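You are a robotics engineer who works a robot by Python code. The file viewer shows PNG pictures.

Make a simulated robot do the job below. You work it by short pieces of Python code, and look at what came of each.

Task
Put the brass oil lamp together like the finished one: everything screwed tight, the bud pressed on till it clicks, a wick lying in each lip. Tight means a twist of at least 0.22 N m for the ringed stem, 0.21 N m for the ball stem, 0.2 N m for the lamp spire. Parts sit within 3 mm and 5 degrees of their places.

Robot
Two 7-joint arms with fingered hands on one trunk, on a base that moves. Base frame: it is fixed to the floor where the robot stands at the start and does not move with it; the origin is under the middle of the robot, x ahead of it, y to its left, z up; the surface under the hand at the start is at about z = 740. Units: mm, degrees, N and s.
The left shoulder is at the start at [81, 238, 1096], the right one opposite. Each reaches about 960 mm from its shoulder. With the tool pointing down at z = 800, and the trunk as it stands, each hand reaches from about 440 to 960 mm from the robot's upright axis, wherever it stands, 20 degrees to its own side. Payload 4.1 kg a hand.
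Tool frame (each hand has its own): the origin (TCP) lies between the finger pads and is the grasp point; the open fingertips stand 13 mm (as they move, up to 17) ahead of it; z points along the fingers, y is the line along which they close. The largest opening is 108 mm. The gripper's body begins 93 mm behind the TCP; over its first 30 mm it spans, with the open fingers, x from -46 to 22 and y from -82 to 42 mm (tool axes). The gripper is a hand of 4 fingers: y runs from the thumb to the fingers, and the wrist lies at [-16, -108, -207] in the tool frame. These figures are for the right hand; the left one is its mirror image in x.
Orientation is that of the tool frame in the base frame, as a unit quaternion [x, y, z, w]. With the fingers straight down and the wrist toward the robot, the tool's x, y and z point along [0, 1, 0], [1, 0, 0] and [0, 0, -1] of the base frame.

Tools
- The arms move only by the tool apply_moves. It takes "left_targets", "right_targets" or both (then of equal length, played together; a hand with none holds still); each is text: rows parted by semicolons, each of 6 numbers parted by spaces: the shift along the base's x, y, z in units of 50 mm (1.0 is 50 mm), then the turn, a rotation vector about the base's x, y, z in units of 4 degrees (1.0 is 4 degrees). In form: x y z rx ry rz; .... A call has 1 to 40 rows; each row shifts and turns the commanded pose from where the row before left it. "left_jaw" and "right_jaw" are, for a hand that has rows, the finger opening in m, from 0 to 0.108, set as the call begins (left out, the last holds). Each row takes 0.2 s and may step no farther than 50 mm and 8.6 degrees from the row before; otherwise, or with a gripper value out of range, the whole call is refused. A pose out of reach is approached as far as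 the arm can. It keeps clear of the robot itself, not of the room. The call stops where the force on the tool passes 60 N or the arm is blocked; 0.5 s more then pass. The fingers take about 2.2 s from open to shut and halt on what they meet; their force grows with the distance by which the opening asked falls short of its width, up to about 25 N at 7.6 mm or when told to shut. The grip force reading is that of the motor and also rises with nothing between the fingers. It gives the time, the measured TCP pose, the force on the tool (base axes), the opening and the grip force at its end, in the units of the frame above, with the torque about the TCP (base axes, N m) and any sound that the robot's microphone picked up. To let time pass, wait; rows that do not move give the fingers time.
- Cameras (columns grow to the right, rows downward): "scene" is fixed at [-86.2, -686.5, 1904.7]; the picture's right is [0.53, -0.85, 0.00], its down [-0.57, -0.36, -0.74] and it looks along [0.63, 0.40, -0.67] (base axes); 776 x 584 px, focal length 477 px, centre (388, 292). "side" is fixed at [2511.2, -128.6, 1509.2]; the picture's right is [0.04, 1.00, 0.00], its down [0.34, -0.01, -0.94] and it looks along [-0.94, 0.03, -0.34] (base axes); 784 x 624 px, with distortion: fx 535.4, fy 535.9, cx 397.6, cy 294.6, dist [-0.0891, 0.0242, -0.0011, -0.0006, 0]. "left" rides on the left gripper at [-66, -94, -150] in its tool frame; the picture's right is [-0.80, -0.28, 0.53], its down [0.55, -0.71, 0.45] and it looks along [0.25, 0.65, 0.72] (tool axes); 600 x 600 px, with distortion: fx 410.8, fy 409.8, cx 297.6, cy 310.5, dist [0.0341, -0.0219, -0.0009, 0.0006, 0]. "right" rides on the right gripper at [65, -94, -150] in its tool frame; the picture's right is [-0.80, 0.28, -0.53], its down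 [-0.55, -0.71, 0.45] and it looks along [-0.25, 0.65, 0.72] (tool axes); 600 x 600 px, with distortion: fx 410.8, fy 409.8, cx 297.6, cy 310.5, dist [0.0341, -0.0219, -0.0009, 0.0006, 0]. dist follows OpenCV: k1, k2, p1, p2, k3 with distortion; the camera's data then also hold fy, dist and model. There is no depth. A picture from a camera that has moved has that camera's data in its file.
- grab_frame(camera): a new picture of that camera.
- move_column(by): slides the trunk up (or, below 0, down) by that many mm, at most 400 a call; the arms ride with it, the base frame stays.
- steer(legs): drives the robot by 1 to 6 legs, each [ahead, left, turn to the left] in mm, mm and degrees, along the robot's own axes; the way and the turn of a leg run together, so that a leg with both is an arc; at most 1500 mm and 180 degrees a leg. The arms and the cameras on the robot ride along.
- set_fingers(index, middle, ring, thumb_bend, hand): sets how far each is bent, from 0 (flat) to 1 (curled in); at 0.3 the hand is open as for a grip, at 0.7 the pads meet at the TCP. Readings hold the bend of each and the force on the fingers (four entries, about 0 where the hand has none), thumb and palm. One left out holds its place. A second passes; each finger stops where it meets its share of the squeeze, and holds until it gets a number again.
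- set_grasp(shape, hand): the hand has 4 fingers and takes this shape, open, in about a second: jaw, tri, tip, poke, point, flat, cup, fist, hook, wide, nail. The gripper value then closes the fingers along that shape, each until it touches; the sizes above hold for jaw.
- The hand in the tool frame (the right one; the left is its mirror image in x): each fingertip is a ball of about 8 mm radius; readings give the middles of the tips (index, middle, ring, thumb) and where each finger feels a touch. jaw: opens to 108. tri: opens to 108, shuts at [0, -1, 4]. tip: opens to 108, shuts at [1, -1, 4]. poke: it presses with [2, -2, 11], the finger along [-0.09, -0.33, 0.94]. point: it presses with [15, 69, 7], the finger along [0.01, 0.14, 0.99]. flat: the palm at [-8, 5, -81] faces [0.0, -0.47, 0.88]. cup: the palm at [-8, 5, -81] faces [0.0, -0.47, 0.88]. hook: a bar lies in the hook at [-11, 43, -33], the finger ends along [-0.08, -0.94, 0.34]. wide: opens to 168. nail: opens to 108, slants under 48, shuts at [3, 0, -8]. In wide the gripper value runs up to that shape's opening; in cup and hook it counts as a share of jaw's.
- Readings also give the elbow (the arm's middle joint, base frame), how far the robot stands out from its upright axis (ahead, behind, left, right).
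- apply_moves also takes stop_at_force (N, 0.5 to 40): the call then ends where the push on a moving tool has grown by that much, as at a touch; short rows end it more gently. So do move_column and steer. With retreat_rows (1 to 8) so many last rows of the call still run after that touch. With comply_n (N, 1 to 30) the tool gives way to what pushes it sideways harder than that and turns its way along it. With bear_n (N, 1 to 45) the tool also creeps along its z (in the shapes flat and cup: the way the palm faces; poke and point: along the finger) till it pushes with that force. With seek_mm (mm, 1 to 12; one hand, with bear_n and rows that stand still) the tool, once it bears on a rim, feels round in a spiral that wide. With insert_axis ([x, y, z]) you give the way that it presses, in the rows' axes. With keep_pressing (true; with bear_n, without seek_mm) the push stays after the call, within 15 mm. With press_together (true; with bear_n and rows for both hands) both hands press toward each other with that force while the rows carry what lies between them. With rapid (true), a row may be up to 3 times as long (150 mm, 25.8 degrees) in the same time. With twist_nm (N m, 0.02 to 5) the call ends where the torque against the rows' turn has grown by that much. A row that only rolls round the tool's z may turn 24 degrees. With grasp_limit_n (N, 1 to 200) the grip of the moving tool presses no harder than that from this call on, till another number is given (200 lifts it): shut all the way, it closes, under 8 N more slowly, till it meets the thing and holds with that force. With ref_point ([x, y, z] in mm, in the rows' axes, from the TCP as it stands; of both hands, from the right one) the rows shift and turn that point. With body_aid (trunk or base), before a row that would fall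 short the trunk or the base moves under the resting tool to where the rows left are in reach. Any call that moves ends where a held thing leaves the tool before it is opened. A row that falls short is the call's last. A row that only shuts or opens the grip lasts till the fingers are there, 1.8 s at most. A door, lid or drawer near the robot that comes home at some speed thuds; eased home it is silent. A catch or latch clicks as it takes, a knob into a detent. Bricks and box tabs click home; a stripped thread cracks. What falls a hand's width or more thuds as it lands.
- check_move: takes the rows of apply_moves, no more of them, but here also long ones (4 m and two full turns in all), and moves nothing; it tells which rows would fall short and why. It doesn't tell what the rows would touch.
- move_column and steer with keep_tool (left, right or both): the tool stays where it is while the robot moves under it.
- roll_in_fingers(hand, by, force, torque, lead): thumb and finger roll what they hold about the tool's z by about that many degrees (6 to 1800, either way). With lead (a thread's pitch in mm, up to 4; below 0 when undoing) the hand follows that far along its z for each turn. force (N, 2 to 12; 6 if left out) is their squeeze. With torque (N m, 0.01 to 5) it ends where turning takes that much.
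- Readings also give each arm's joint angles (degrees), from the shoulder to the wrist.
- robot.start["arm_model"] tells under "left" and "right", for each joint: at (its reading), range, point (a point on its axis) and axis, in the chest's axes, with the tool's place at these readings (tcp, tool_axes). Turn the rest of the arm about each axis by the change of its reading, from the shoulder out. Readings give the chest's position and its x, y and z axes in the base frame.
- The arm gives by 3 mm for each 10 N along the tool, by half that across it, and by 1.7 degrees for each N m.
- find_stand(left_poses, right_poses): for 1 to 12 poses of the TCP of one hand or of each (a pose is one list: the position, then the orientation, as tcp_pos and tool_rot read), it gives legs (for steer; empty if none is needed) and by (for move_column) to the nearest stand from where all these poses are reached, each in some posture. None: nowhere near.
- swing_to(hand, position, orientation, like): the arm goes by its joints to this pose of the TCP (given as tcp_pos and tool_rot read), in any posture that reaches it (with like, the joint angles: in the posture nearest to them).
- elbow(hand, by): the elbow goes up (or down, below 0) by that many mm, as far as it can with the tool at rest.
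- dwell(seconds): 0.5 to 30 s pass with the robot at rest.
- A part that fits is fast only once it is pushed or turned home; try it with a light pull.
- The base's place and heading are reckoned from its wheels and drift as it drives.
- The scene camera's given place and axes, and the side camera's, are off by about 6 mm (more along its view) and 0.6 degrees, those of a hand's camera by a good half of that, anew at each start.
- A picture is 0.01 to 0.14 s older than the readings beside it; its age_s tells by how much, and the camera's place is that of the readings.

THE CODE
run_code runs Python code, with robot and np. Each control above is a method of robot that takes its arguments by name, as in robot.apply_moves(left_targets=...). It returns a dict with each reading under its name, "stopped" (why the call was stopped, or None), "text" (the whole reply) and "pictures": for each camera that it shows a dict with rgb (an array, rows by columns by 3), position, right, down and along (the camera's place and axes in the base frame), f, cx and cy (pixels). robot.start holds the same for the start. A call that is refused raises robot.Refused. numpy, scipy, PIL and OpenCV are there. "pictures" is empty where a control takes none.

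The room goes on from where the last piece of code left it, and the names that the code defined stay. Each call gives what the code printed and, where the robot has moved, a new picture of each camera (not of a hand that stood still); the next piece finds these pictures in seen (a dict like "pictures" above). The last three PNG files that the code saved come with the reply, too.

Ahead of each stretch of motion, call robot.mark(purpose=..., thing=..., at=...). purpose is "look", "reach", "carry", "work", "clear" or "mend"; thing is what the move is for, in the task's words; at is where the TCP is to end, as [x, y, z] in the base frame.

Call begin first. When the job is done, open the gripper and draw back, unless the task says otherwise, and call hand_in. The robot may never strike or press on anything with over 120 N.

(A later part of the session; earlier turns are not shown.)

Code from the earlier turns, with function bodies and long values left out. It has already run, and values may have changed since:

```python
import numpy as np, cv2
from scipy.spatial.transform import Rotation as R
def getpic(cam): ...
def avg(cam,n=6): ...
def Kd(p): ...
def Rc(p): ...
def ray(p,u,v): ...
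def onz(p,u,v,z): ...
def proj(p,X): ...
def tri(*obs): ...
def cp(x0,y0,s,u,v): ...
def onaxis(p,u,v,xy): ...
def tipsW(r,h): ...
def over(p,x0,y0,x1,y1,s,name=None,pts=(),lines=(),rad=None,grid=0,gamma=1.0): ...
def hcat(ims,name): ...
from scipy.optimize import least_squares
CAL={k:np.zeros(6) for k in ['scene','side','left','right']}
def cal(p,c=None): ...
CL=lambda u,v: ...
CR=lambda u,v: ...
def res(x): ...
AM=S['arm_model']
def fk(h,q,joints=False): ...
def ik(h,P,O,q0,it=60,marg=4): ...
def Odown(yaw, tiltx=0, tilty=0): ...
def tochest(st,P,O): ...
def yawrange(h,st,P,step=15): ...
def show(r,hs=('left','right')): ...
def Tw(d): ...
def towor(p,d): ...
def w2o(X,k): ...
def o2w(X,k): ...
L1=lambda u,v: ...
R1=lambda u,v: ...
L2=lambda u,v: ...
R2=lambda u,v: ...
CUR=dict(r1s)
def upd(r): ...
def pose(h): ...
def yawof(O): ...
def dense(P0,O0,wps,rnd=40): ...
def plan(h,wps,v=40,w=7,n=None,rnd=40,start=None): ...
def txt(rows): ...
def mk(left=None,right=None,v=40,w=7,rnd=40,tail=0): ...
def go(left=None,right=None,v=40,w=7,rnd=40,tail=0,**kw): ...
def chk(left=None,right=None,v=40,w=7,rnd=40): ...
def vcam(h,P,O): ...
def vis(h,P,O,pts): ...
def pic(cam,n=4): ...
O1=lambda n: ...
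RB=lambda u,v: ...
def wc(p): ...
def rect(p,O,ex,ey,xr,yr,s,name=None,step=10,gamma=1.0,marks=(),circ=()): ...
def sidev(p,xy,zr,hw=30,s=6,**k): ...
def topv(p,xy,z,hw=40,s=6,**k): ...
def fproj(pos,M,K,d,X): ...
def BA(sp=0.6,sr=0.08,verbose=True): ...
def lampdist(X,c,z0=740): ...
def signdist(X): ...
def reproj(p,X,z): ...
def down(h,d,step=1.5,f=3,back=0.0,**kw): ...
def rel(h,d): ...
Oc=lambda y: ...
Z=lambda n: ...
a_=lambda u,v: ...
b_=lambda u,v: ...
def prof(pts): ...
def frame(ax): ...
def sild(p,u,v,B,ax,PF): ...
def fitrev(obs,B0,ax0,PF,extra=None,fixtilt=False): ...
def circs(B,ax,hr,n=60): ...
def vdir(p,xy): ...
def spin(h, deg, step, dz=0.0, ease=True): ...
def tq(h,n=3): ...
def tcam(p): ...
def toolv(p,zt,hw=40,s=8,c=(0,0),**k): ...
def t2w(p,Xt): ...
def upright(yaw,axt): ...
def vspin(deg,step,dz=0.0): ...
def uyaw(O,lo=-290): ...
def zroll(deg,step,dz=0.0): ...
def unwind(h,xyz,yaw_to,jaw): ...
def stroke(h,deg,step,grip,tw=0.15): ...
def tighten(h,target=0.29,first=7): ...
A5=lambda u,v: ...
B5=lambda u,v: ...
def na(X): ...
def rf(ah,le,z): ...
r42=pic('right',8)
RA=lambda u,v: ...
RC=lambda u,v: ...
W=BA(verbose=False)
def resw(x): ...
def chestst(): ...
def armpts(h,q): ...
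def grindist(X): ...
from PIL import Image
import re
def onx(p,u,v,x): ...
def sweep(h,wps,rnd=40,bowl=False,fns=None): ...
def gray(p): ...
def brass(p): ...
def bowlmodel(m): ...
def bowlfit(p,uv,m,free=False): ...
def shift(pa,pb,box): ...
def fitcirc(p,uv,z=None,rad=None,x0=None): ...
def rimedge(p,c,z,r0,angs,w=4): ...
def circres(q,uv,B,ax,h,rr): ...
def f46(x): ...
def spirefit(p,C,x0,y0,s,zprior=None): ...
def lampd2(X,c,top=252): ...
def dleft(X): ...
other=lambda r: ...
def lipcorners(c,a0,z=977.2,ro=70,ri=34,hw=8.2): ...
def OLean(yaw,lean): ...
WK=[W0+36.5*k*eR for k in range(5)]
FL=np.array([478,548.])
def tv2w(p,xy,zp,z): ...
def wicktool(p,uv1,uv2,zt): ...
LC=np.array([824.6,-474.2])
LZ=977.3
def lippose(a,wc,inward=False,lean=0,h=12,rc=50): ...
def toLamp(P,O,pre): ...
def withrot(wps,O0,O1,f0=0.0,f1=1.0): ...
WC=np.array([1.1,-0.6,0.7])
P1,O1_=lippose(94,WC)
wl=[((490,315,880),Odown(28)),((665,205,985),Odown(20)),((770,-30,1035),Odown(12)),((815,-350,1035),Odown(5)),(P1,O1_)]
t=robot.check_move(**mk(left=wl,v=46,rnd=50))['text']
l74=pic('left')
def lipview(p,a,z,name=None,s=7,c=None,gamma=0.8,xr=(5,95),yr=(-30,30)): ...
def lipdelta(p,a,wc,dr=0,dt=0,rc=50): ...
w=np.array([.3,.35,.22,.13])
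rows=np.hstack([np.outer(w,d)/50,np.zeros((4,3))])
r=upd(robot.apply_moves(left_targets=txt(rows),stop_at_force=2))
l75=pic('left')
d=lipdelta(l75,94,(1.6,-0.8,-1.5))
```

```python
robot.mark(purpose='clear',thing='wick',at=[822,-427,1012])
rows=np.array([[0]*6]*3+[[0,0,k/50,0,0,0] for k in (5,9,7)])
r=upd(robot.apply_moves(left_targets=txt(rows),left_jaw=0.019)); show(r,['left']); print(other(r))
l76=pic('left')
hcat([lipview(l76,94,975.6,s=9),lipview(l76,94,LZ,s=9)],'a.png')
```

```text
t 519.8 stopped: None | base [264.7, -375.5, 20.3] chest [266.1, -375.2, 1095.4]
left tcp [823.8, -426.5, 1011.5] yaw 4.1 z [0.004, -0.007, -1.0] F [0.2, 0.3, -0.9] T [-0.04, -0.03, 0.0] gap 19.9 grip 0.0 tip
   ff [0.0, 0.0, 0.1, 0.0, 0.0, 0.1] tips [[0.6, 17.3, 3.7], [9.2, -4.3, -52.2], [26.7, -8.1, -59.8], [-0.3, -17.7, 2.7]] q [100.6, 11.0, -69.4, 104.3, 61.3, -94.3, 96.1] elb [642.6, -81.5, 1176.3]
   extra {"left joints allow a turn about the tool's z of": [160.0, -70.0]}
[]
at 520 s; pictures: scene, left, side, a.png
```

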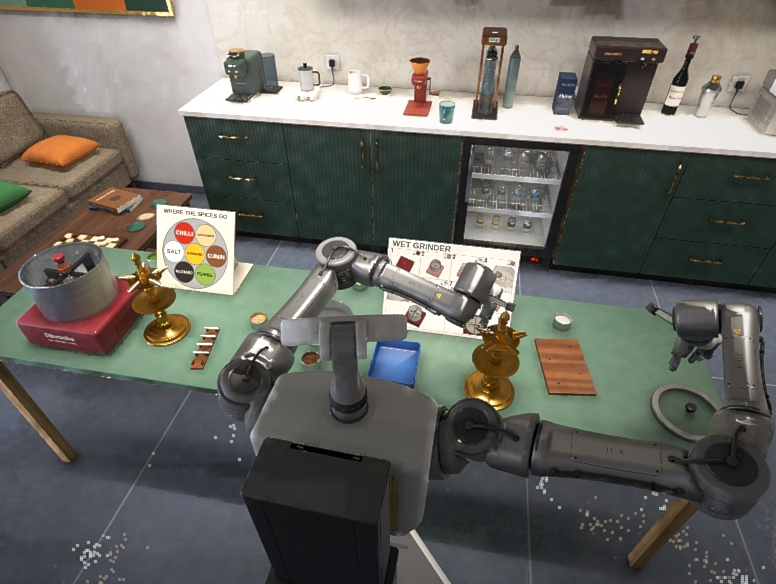

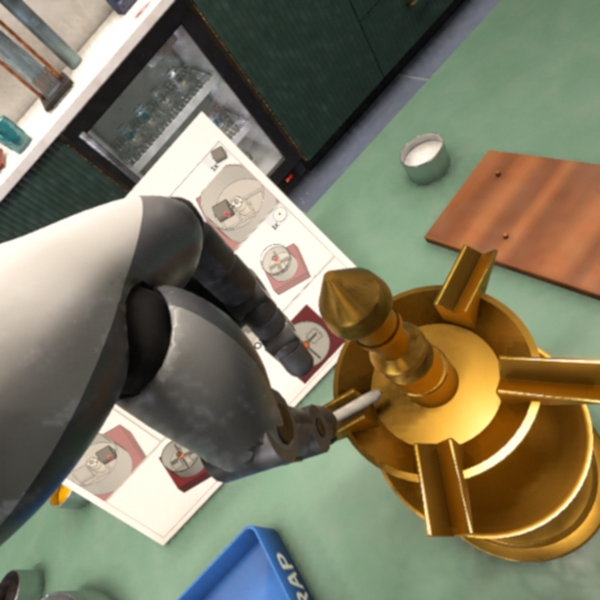

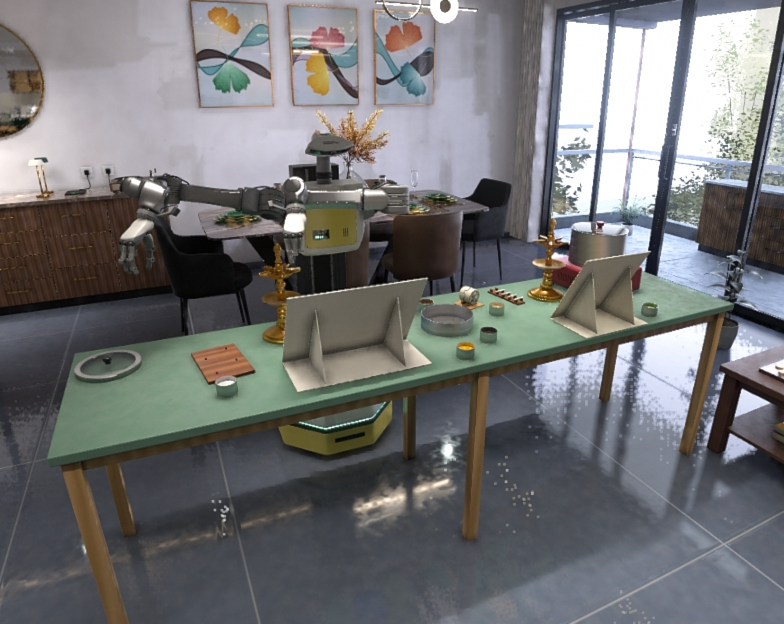

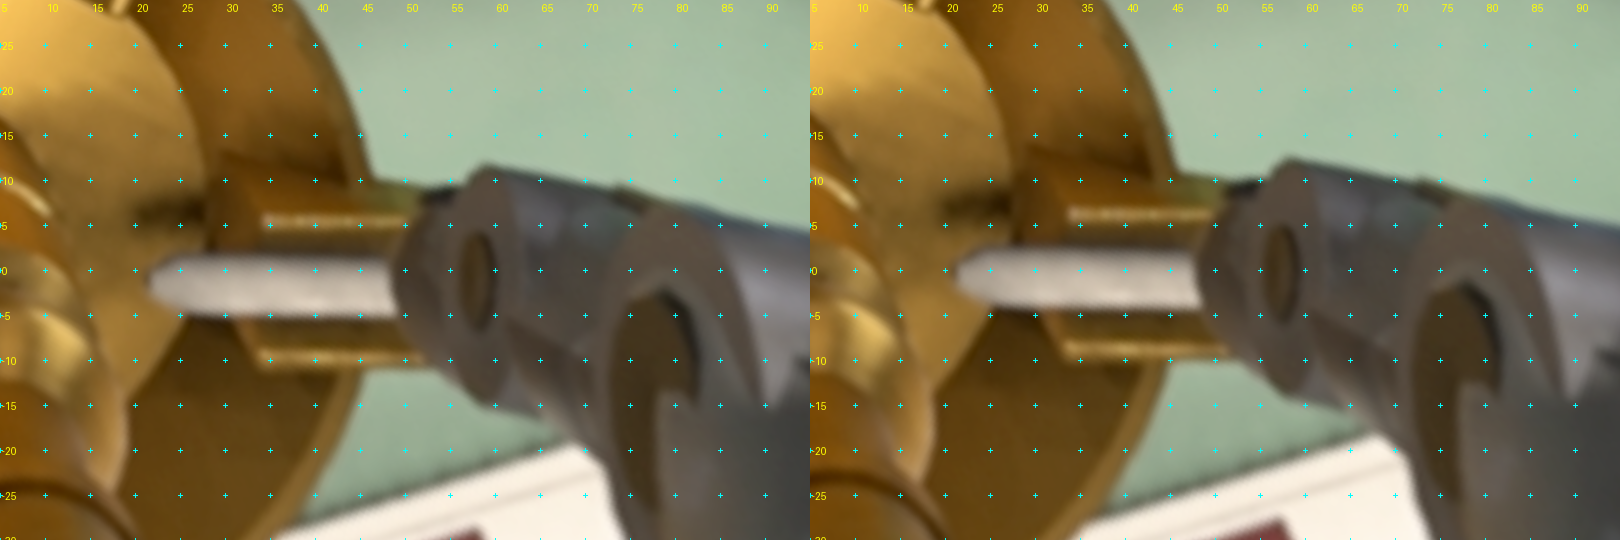

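```python
names=sorted([k for k in globals() if re.fullmatch(r'[lr]\d+',k) and isinstance(globals()[k],dict) and 'tips' in globals()[k]],key=lambda s:(s[0],int(s[1:])))
Mw=W['mdish'].copy(); Mw[2]=977
for k in names:
    p=globals()[k]; M=w2o(Mw,p['st']); q=proj(p,M)[0]; dd=(M-p['position'])
    if dd@p['along']>0 and -60<q[0]<660 and -60<q[1]<660 and np.linalg.norm(dd)<700: print(k,np.round(q),round(np.linalg.norm(dd)))
M2=w2o(Mw,2); print(M2)
topv(r42,M2,977,hw=95,s=6,name='a.png',gamma=0.9,step=10)
Image.fromarray(r42['rgb'].astype('uint8')).save('b.png')
```

```text
l2 [ 64. 230.] 372
l4 [207. 324.] 226
l7 [344. 301.] 228
r42 [ 66. 440.] 306
[476.5 553.1 977. ]
at 520 s; pictures: a.png, b.png
```

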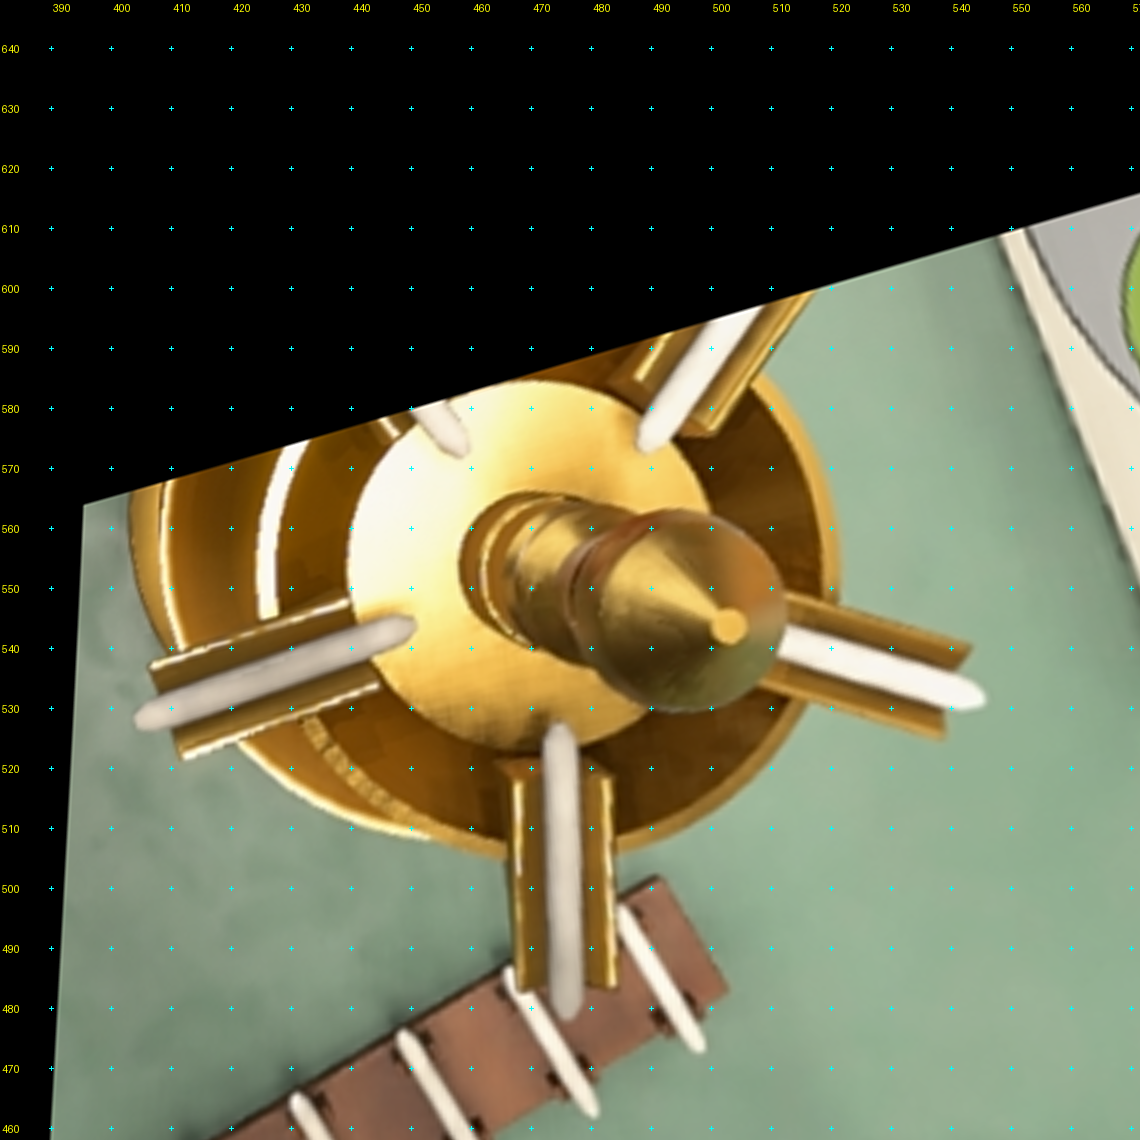

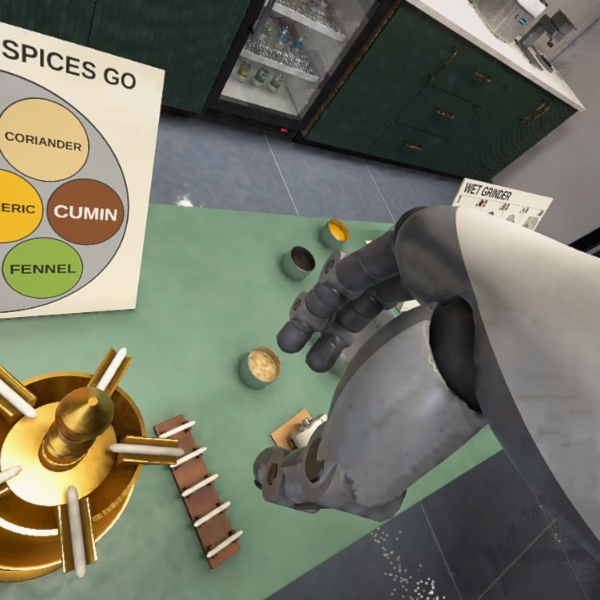

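```python
print({k:np.round(v,3).tolist() for k,v in CAL.items()})
X=(-23.4,-0.8,-1.5)
print(proj(tcam(l75),X),proj(l75,t2w(l75,X)),proj(cal(l75),t2w(l75,X)))
```

```text
{'scene': [-0.557, -2.398, 9.472, 0.615, -0.302, -0.097], 'side': [-0.699, 4.039, 2.988, -0.121, -0.056, -0.013], 'left': [-0.495, 1.477, -1.45, -0.257, -0.28, -0.082], 'right': [-0.477, -1.403, -0.372, 0.138, 0.377, 0.58]}
[[344.1 361.5]] [[341.4 367.2]] [[344.1 361.5]]
at 520 s; pictures: none, as the robot has not moved
```

```python
hcat([topv(cal(p),LC,LZ,hw=80,s=6,gamma=0.8,step=20) for p in (l74,l76)],'a.png')
for p in (l74,l75,l76): print(np.round(t2w(p,(0,0,0)),1),np.round(p['tcp'][0],1))
```

```text
[ 821.3 -424.4 1001.5] [ 822.3 -426.6 1002.6]
[ 821.4 -427.5  990.5] [ 822.  -427.5  990.7]
[ 823.8 -426.5 1010.9] [ 823.8 -426.5 1011.5]
at 520 s; pictures: a.png
```

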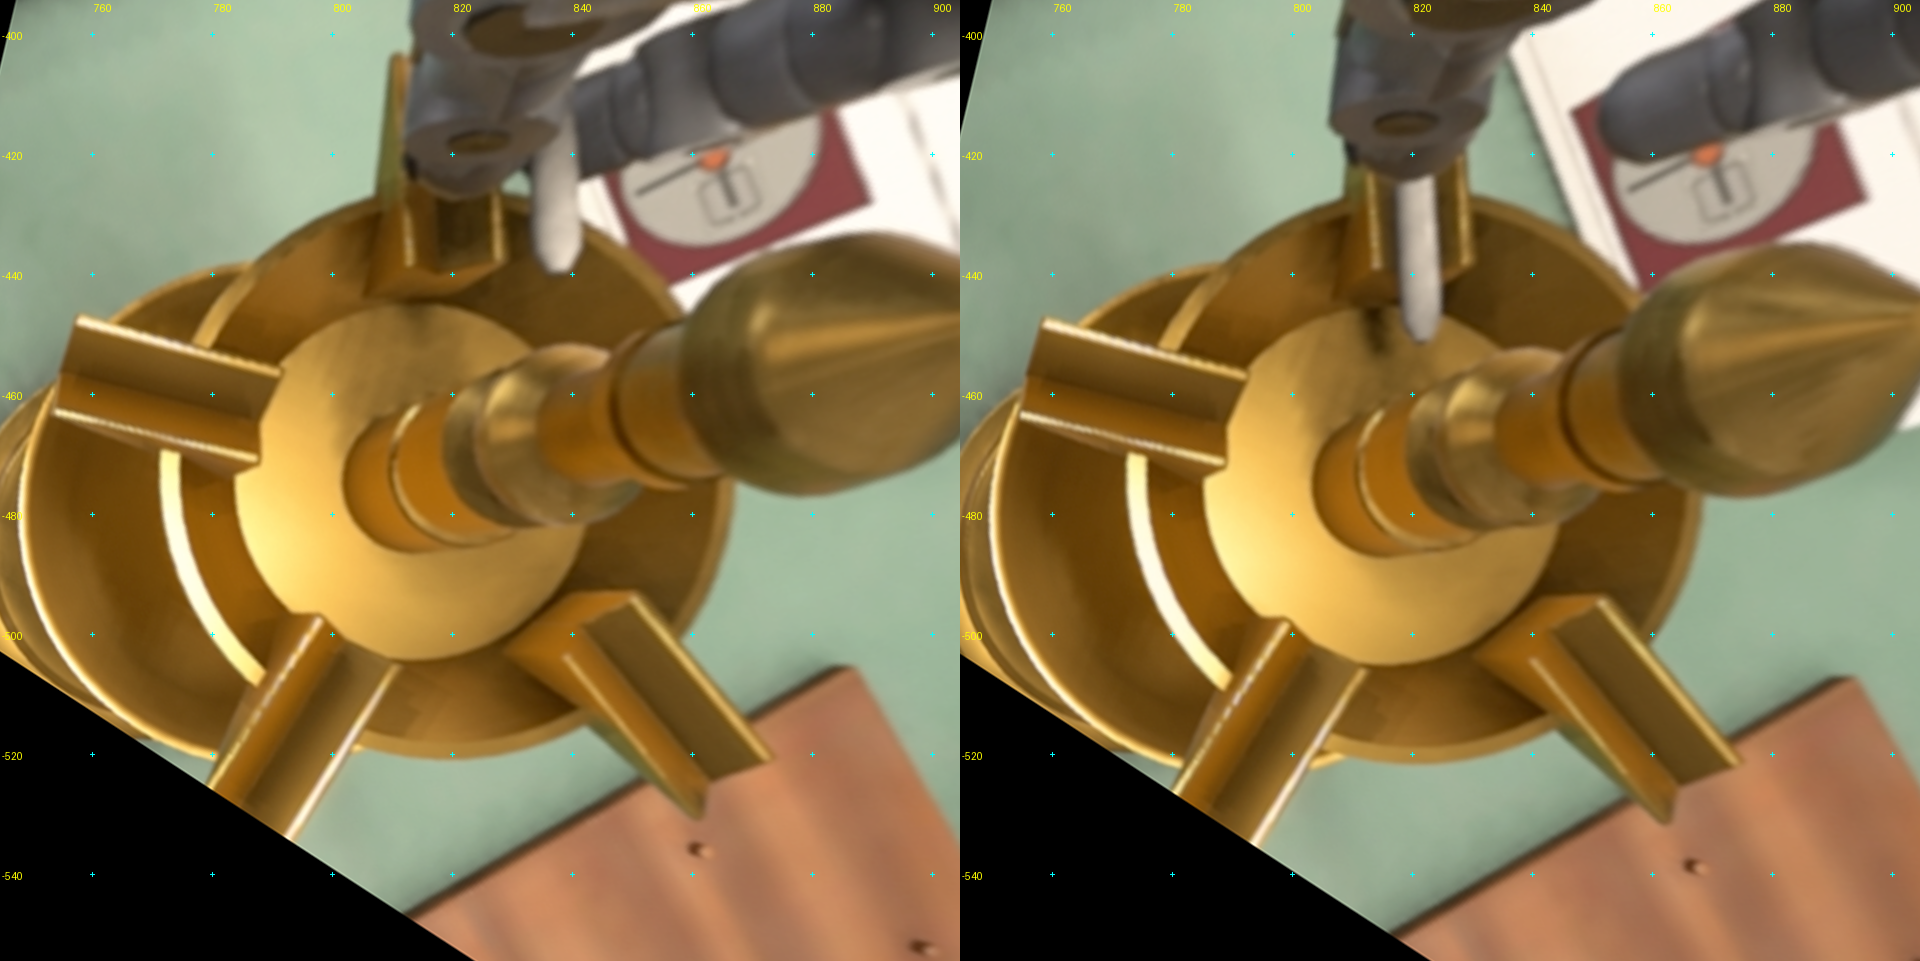

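```python
def fitlips(p,obs,c0,z0,hw0=80,s=6,ro=70,ri=34,hw=7.5,fixz=None):
    q=cal(p); uv=[proj(q,(c0[0]-hw0+u/s,c0[1]+hw0-v/s,z0))[0] for k,rr,sd,(u,v) in obs]
    def res(x):
        X=[]
        for k,rr,sd,_ in obs:
            a=np.radians(x[3]+72*k); r_=ro if rr=='o' else x[4]
            X.append([x[0]+r_*np.cos(a)-sd*x[5]*np.sin(a),x[1]+r_*np.sin(a)+sd*x[5]*np.cos(a),x[2] if fixz is None else fixz])
        return (proj(q,X)-uv).ravel()
    so=least_squares(res,[*c0,z0,94,ri,hw]); print(np.round(so.x,2),'rms %.2f'%np.sqrt((so.fun**2).mean())); return so.x
o76=[(0,'i',1,(417,268)),(0,'i',-1,(509,263)),(1,'o',-1,(82,322)),(1,'o',1,(60,415)),(1,'i',-1,(287,375)),(1,'i',1,(266,463)),(2,'i',-1,(327,620)),(2,'i',1,(404,670)),(3,'i',-1,(571,658)),(3,'i',1,(644,598)),(3,'o',-1,(708,824)),(3,'o',1,(781,761))]
o74=[(0,'i',1,(410,267)),(0,'i',-1,(500,261)),(0,'o',1,(399,55)),(1,'o',-1,(77,319)),(1,'o',1,(54,411)),(1,'i',-1,(283,372)),(1,'i',1,(260,460)),(2,'i',-1,(322,617)),(2,'i',1,(398,666)),(3,'i',-1,(565,654)),(3,'i',1,(637,595)),(3,'o',-1,(701,818)),(3,'o',1,(773,757))]
f76=fitlips(l76,o76,LC,LZ); f74=fitlips(l74,o74,LC,LZ); fitlips(l76,o76,LC,LZ,fixz=977.3)
lipview(cal(l76),f76[3],f76[2]-1,c=f76[:2],s=12,name='a.png',xr=(10,70),yr=(-20,20))
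```

```text
[ 824.4 -472.5  976.5   93.8   34.5    7.8] rms 0.41
[ 823.6 -471.9  976.    93.8   34.4    7.7] rms 0.39
[ 824.  -472.6 5079.7   93.8   34.4    7.8] rms 0.49
at 520 s; pictures: a.png
```

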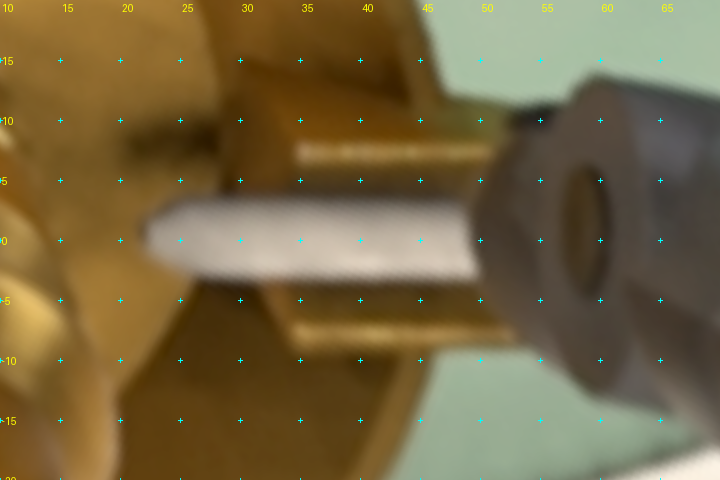

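```python
LC=np.array([824.2,-472.5]); LZ=976.5; LA=93.8
def et(a): return np.array([np.cos(np.radians(a)),np.sin(np.radians(a)),0]),np.array([-np.sin(np.radians(a)),np.cos(np.radians(a)),0])
e,t=et(93.8); T=np.array([*f76[:2],0])+46*e-4.6*t; T[2]=987.3
d=T-t2w(l76,(0.3,17.3,3.7)); print(d); P,O=pose('left')
robot.mark(purpose='mend',thing='wick',at=[float(x) for x in P+d])
r=go(left=[(P+[d[0],d[1],d[2]*0.5],O),(P+d,O)],v=10,rnd=5)
r=upd(robot.apply_moves(left_targets=Z(4),bear_n=2)); show(r,['left'])
l77=pic('left')
hcat([lipview(cal(l77),93.8,975.5,c=f76[:2],s=10,xr=(10,80),yr=(-25,25)),over(l77,250,320,390,450,4,grid=20)],'a.png')
```

```text
[-15.2  -1.4 -20. ]
t 521.1 stopped: None | base [264.7, -375.6, 20.3] chest [266.6, -374.7, 1093.9]
left tcp [808.4, -427.4, 991.9] yaw 4.1 z [0.004, -0.007, -1.0] F [0.1, -0.1, 0.0] T [0.02, 0.03, 0.02] gap 19.9 grip 0.1 tip
   ff [0.1, 0.0, 0.0, 0.1, 0.1, 0.1] tips [[0.6, 17.3, 3.7], [9.2, -4.3, -52.2], [26.7, -8.1, -59.8], [-0.3, -17.7, 2.7]] q [102.3, 12.3, -73.6, 108.1, 62.2, -91.6, 101.1] elb [638.8, -78.6, 1184.4]
   extra {"left joints allow a turn about the tool's z of": [170.0, -80.0]}
t 522.1 stopped: None | base [264.7, -375.5, 20.3] chest [266.3, -374.7, 1094.0]
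left tcp [807.3, -427.8, 990.0] yaw 4.1 z [0.006, -0.005, -1.0] F [0.0, -0.4, 1.8] T [-0.01, -0.05, 0.03] gap 20.0 grip 0.0 tip
   ff [1.6, 0.0, 0.1, 0.0, 0.0, 0.0] tips [[0.6, 17.3, 3.7], [9.2, -4.3, -52.2], [26.7, -8.1, -59.8], [-0.3, -17.7, 2.7]] q [102.1, 12.2, -73.8, 108.2, 61.9, -91.5, 101.2] elb [644.2, -78.0, 1185.5]
   extra {'left_mean force': [-0.09, -0.07, 0.47], 'left_touch': [[-2.1, 16.7, 11.1], None, None, None], 'right_mean force': [0.09, 0.04, 0.19], "left joints allow a turn about the tool's z of": [170.0, -80.0]}
at 522 s; pictures: scene, left, side, a.png
```

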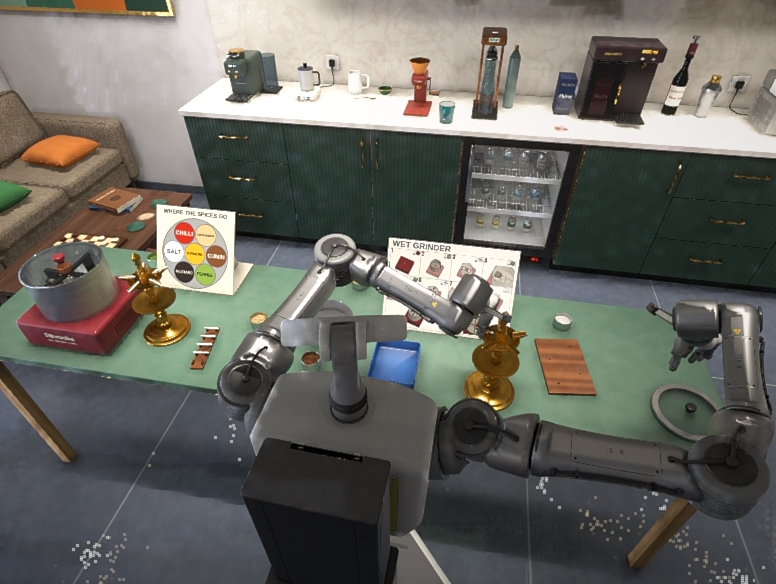

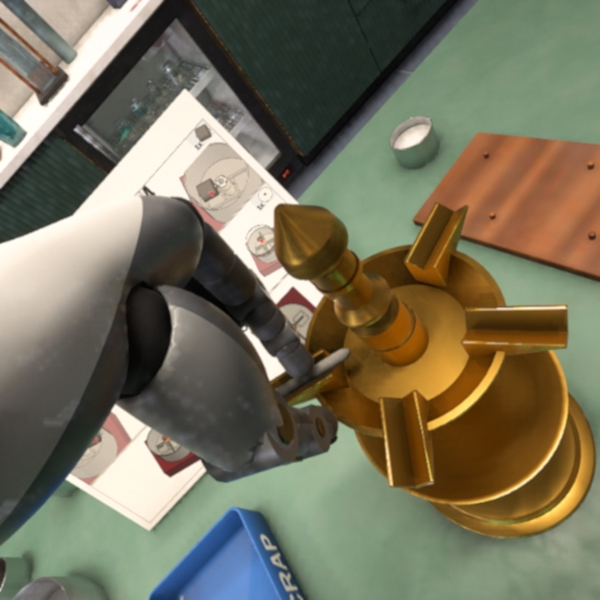

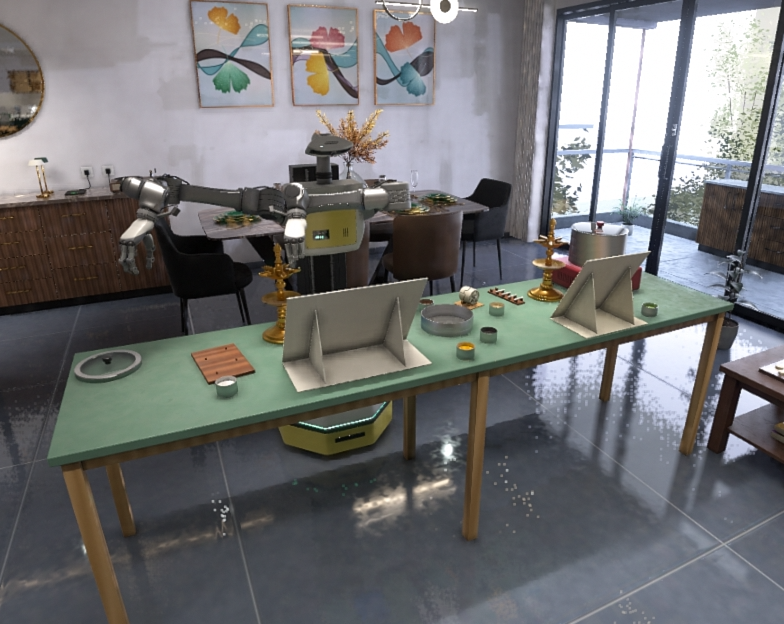

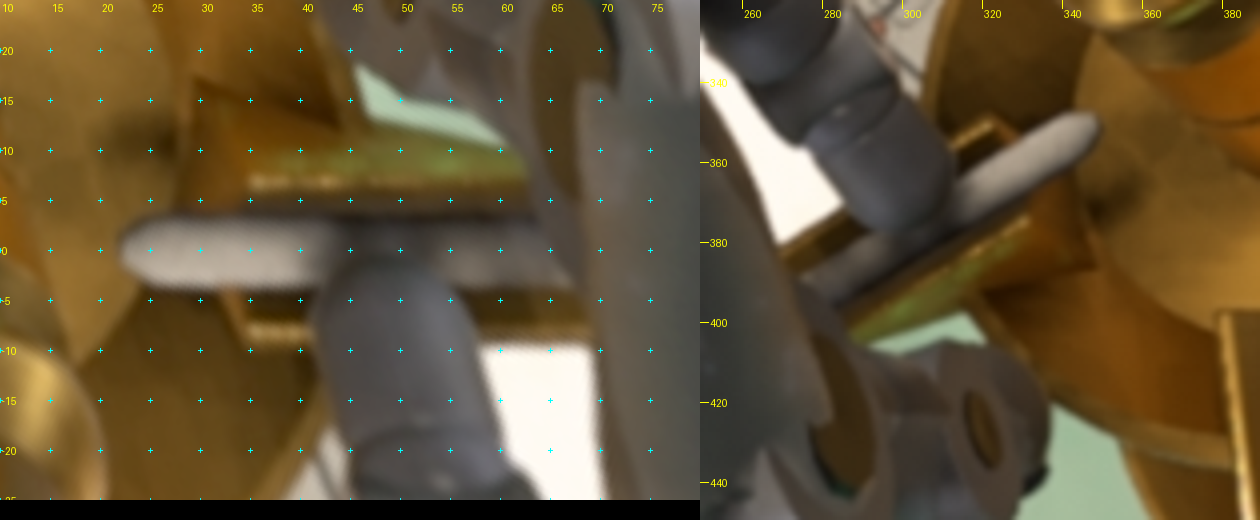

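```python
robot.mark(purpose='mend',thing='wick',at=[807,-424.6,990])
rows=np.array([[*(e*0.8/50),0,0,0]]*4+[[0]*6])
r=upd(robot.apply_moves(left_targets=txt(rows),bear_n=2)); show(r,['left'])
l78=pic('left')
hcat([lipview(cal(p),93.8,975.5,c=f76[:2],s=10,xr=(10,80),yr=(-25,25)) for p in (l77,l78)],'a.png')
```

```text
t 523.3 stopped: None | base [264.7, -375.6, 20.3] chest [266.2, -374.9, 1094.0]
left tcp [806.5, -425.2, 990.0] yaw 4.1 z [0.006, -0.005, -1.0] F [-1.3, -1.7, 2.6] T [-0.02, -0.06, 0.0] gap 18.4 grip 0.1 tip
   ff [3.4, 0.1, 0.0, 0.0, 0.0, 0.0] tips [[-0.1, 15.9, 3.7], [9.2, -4.3, -52.2], [26.7, -8.1, -59.8], [-0.3, -17.7, 2.7]] q [101.9, 12.6, -73.8, 108.6, 61.8, -91.5, 101.2] elb [638.5, -72.5, 1183.0]
   extra {'left_touch': [[-1.9, 15.7, 11.7], None, None, None], "left joints allow a turn about the tool's z of": [170.0, -80.0]}
at 523 s; pictures: scene, side, a.png
```

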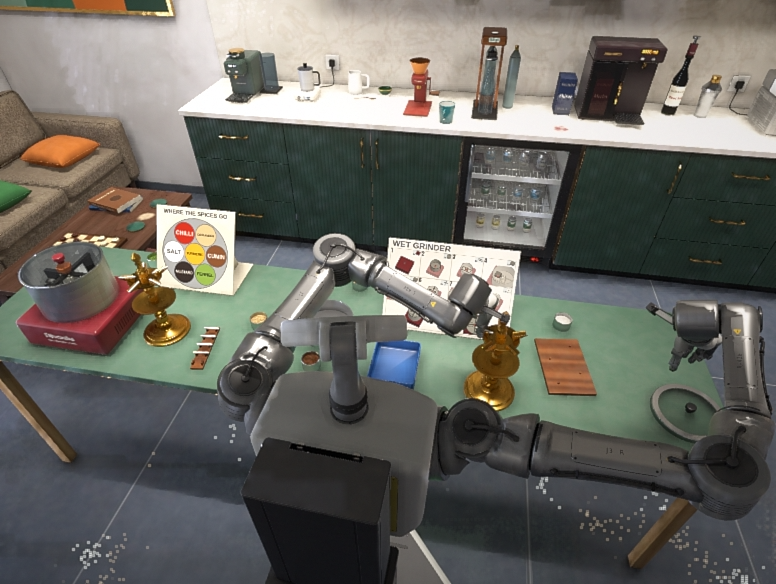

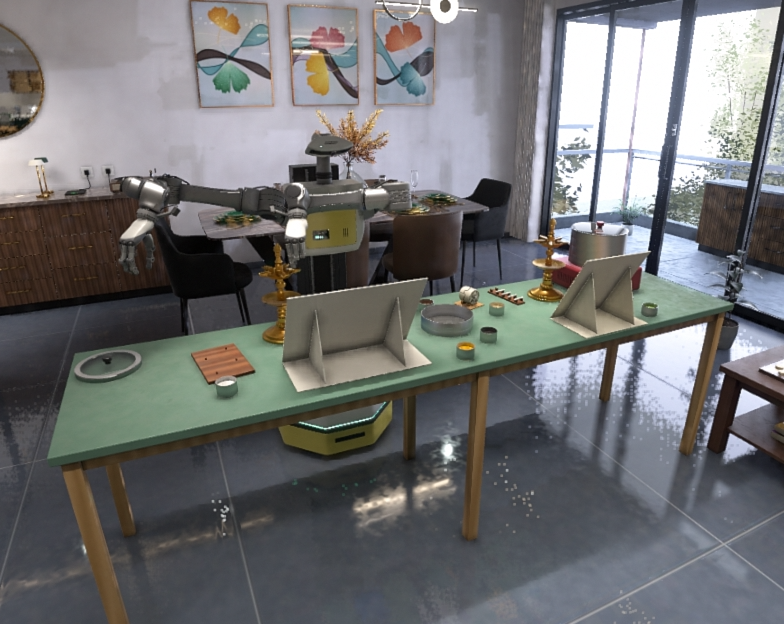

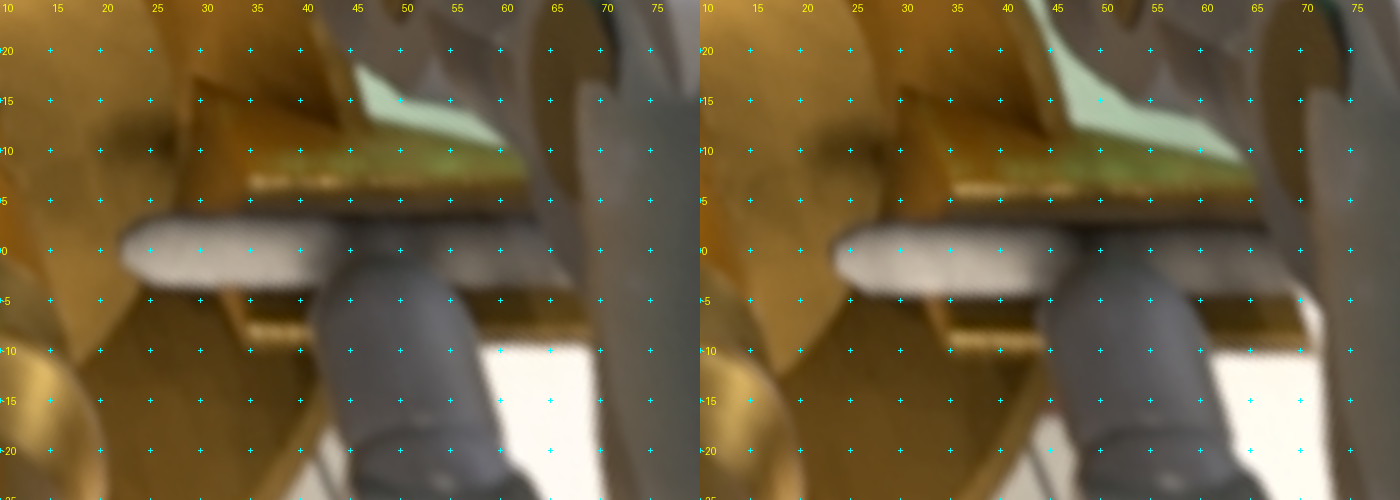

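```python
rows=np.array([[*(e*0.85/50+[0.1/50,0,0]),0,0,0]]*3+[[0]*6])
r=upd(robot.apply_moves(left_targets=txt(rows),bear_n=2)); show(r,['left'])
l79=pic('left')
hcat([lipview(cal(p),93.8,975.5,c=f76[:2],s=10,xr=(10,80),yr=(-25,25)) for p in (l78,l79)],'a.png')
```

```text
t 524.6 stopped: None | base [264.7, -375.5, 20.3] chest [266.3, -374.7, 1093.9]
left tcp [806.9, -421.1, 990.6] yaw 4.1 z [0.003, -0.006, -1.0] F [-0.9, 0.3, 1.3] T [-0.01, 0.03, -0.01] gap 20.7 grip 0.1 tip
   ff [1.3, 0.0, 0.0, 0.1, 0.0, 0.0] tips [[0.0, 17.5, 3.8], [9.0, -3.9, -50.6], [26.7, -8.1, -59.8], [-0.3, -17.7, 2.7]] q [101.7, 13.0, -73.7, 109.0, 61.9, -91.6, 101.1] elb [644.2, -70.5, 1185.1]
   extra {'left_touch': [[-3.7, 18.3, 13.1], None, None, None], "left joints allow a turn about the tool's z of": [170.0, -80.0]}
at 525 s; pictures: scene, left, side, a.png
```

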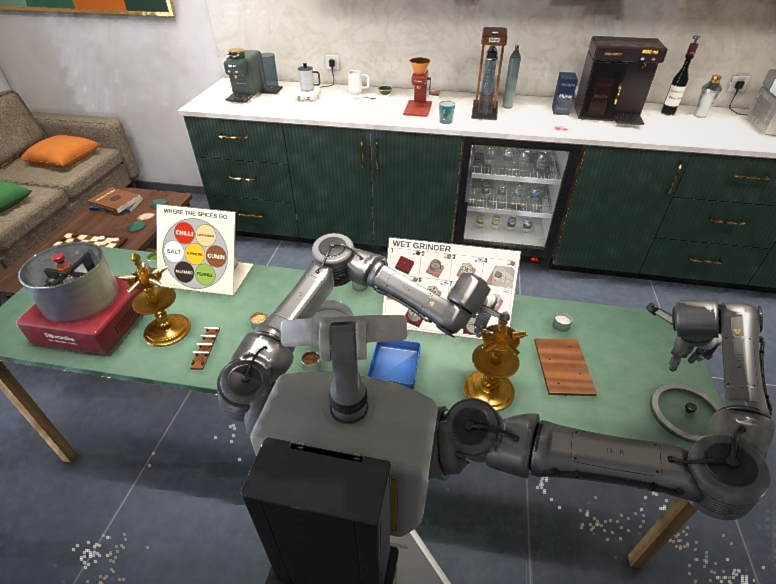

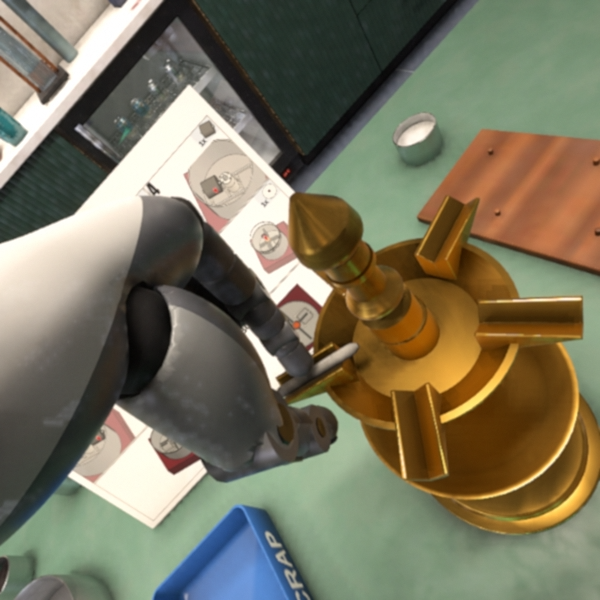

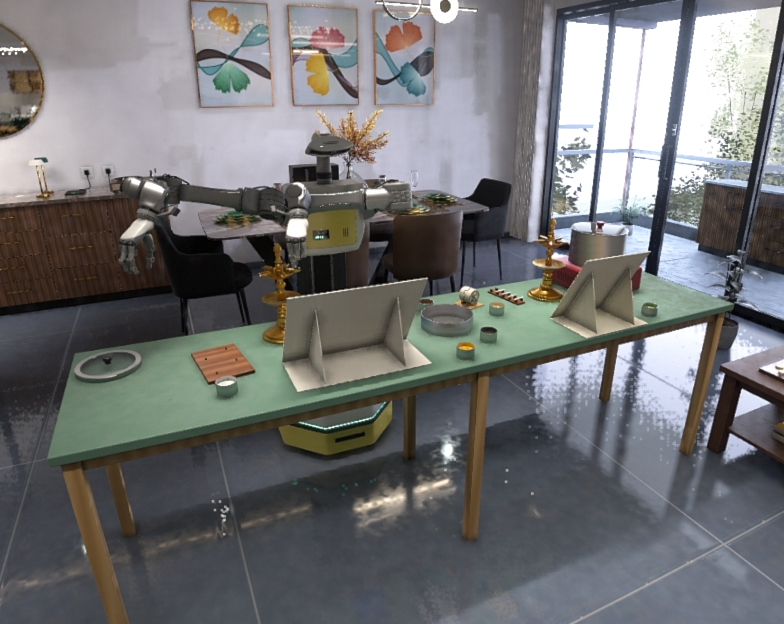

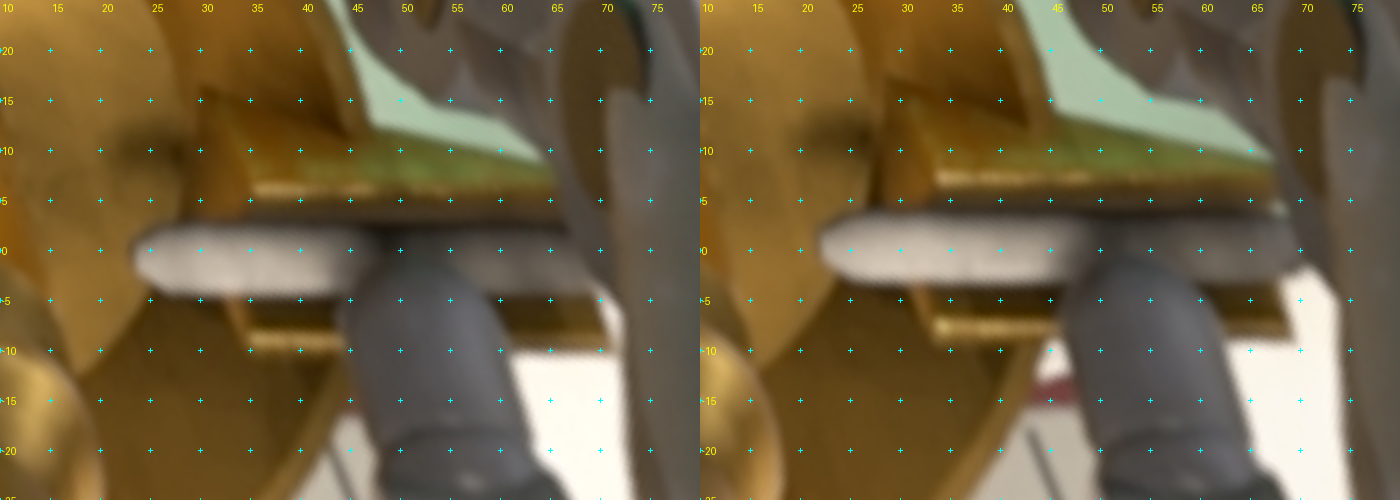

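```python
WC=np.array([-0.5,-1.0,2.0])
P,O=pose('left')
def route(a,inward,lean):
    Pf,Of=lippose(a,WC,inward,lean); y=(a+90 if inward else a-90); y=(y+180)%360-180
    return Pf,Of,y
for a,inw,lean in [(165.8,False,0),(165.8,True,20),(237.8,True,20),(309.8,False,0),(309.8,True,20),(21.8,False,0)]:
    Pf,Of,y=route(a,inw,lean)
    wl=[((P[0],P[1]+20,1110),O),((Pf[0],Pf[1],1110),OLean((y+4)/2,lean)),((Pf[0],Pf[1],1100),Of),(Pf-[0,0,12],Of)]
    rows=plan('left',wl,v=45,w=8,rnd=0)
    tt=robot.check_move(left_targets=txt(rows))['text'].split('\n')[0]
    q=np.array(CUR['left_joint angles']); X,Q=dense(P,O,wl,0)
    for i in np.linspace(0,len(X)-1,25).astype(int): q,ok=ik('left',*tochest(chestst(),X[i],Q[i].as_matrix()),q)
    print(a,inw,round(y),np.round(Pf),len(rows),tt[:150],np.round(q),ok)
print(np.array(AM['left']['range']).tolist())
```

```text
165.8 False 76 [ 775. -459. 1001.] 16 left hand would fall short: row 10, 11, 12 (row 10: the arm would meet the robot's body; short by 1.0 mm and 3.0 degrees; the last pose is in reach wi [ 129.   -5.  -87.   78.  110. -103.  157.] True
165.8 True -104 [ 775. -461. 1001.] 21 every row is in reach [ 90.  17. -62. 108.  88. -59. -22.] True
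237.8 True -32 [ 798. -516. 1001.] 13 every row is in reach [109.   2. -77.  99.  60. -81.  66.] True
309.8 False -140 [ 856. -512. 1001.] 26 left hand would fall short: row 19, 20, 21, 22 (row 19: the arm would meet the robot's body; short by 1.0 mm and 7.0 degrees; no clear posture reaches [ 111.  -19.  -25.   16.   91. -108.  -93.] False
309.8 True 40 [ 857. -510. 1001.] 13 left hand would fall short: row 6, 7, 9 (row 6: the arm would meet the robot's body; short by 12.0 mm and 3.0 degrees; no clear posture reaches the la [ 123.  -19.  -83.   46.   88. -105.  101.] False
21.8 False -68 [ 871. -455. 1001.] 17 every row is in reach [ 92.   9. -60.  83.  87. -66.   3.] True
[[-66.0, 170.0], [-23.0, 147.0], [-147.0, 147.0], [2.0, 144.0], [-164.0, 164.0], [-115.0, 115.0], [-172.0, 172.0]]
at 525 s; pictures: scene, side
```

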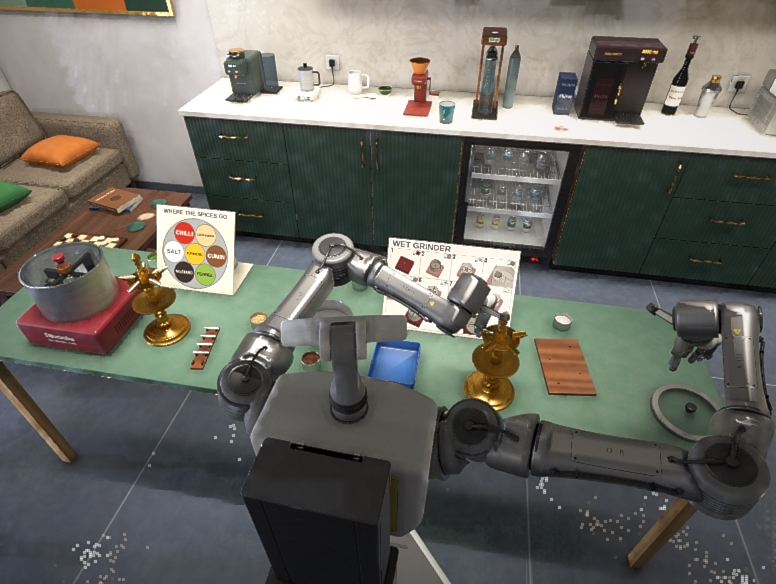

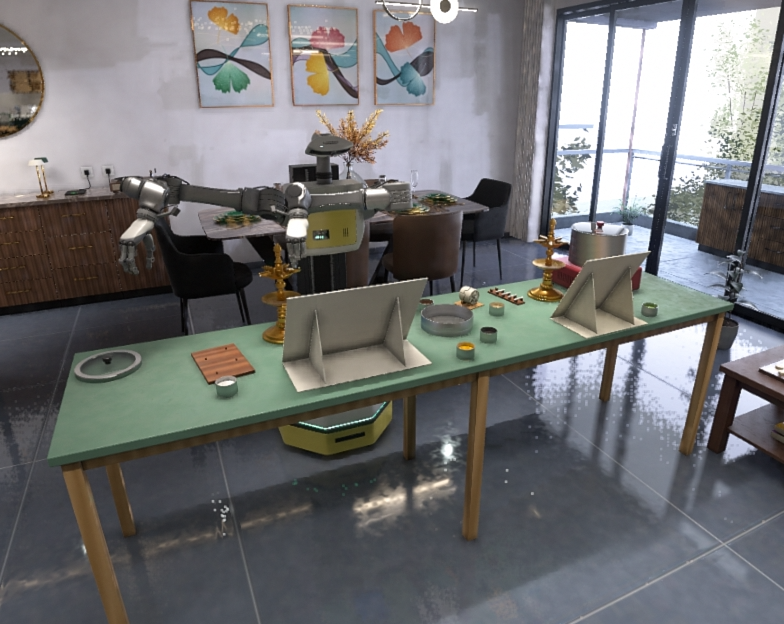

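```python
def OL2(yaw,lean,tilt=0): return Odown(yaw)@R.from_euler('x',tilt,degrees=True).as_matrix()@R.from_euler('y',lean,degrees=True).as_matrix()
Pf,_,_=route(309.8,False,0)
for y,lean,tilt in [(-140.2,0,0),(-140.2,0,-12),(-140.2,0,12),(39.8,20,0),(39.8,14,0),(39.8,14,12),(39.8,14,-12)]:
    Of=OL2(y,lean,tilt)
    wl=[((P[0],P[1]+20,1090),O),((Pf[0],Pf[1],1090),OL2((y+4)/2,lean/2,tilt/2)),((Pf[0],Pf[1],1030),Of),(Pf-[0,0,12],Of)]
    tt=robot.check_move(left_targets=txt(plan('left',wl,v=45,w=8,rnd=0)))['text'].split('\n')[0]; print(y,lean,tilt,tt,'\n')
def q_(O): return [float(x) for x in R.from_matrix(O).as_quat()]
poses=[[*map(float,Pf-[0,0,12]),*q_(OL2(39.8,20))],[*map(float,route(165.8,True,20)[0]),*q_(OL2(-104.2,20))],[*map(float,WK[0]),*q_(OL2(30,20))]]
print(robot.find_stand(left_poses=poses)['text'])
poses[0]=[*map(float,Pf-[0,0,12]),*q_(OL2(-140.2,0))]; print(robot.find_stand(left_poses=poses)['text'])
```

```text
-140.2 0 0 left hand would fall short: row 19, 20, 21, 22 (row 19: the arm would meet the robot's body; short by 2.0 mm and 3.0 degrees; no clear posture reaches the last pose from here; it does with the base 71.0 mm ahead and -71.0 to the left; it does with the tool turned by [-3.0, -30.0, 0.0] degrees about the base axes; with body_aid the robot looks for a place from which the rows are in reach) 

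-140.2 0 -12 left hand would fall short: row 20, 21, 22 (row 20: the arm is stretched; short by 7.0 mm and 8.0 degrees; no clear posture reaches the last pose from here; it does with the base 71.0 mm ahead and -71.0 to the left; it does with the tool turned by [-2.0, -30.0, 4.0] degrees about the base axes; with body_aid the robot looks for a place from which the rows are in reach) 

-140.2 0 12 left hand would fall short: row 19, 20, 21, 22 (row 19: the arm would meet the robot's body; short by 7.0 mm and 8.0 degrees; no clear posture reaches the last pose from here; it does with the base 0.0 mm ahead and -100.0 to the left; it does with the tool turned by [-2.0, -30.0, -4.0] degrees about the base axes; with body_aid the robot looks for a place from which the rows are in reach) 

39.8 20 0 left hand would fall short: row 6, 7, 8, 9 (row 6: the arm would meet the robot's body; short by 20.0 mm and 3.0 degrees; no clear posture reaches the last pose from here; it does with the base 0.0 mm ahead and -100.0 to the left; it does with the tool turned by [-23.0, -19.0, 0.0] degrees about the base axes; with body_aid the robot looks for a place from which the rows are in reach) 

39.8 14 0 left hand would fall short: row 6, 7, 8, 9 (row 6: the arm would meet the robot's body; short by 9.0 mm and 1.0 degrees; no clear posture reaches the last pose from here; it does with the base 0.0 mm ahead and -100.0 to the left; it does with the tool turned by [-23.0, -19.0, 0.0] degrees about the base axes; with body_aid the robot looks for a place from which the rows are in reach) 

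39.8 14 12 left hand would fall short: row 6, 7, 8, 9 (row 6: the arm would meet the robot's body; short by 9.0 mm and 1.0 degrees; no clear posture reaches the last pose from here; it does with the base 0.0 mm ahead and -100.0 to the left; it does with the tool turned by [-11.0, -9.0, 3.0] degrees about the base axes; with body_aid the robot looks for a place from which the rows are in reach) 

39.8 14 -12 left hand would fall short: row 6, 8, 9 (row 6: the arm would meet the robot's body; short by 21.0 mm and 4.0 degrees; no clear posture reaches the last pose from here; it does with the base 0.0 mm ahead and -100.0 to the left; it does with the tool turned by [-23.0, -19.0, -6.0] degrees about the base axes; with body_aid the robot looks for a place from which the rows are in reach) 

legs: [[75.0, -150.0, 0.0]]
by: 0.0
legs: [[150.0, -150.0, 0.0]]
by: 0.0
at 525 s; pictures: scene, side
```

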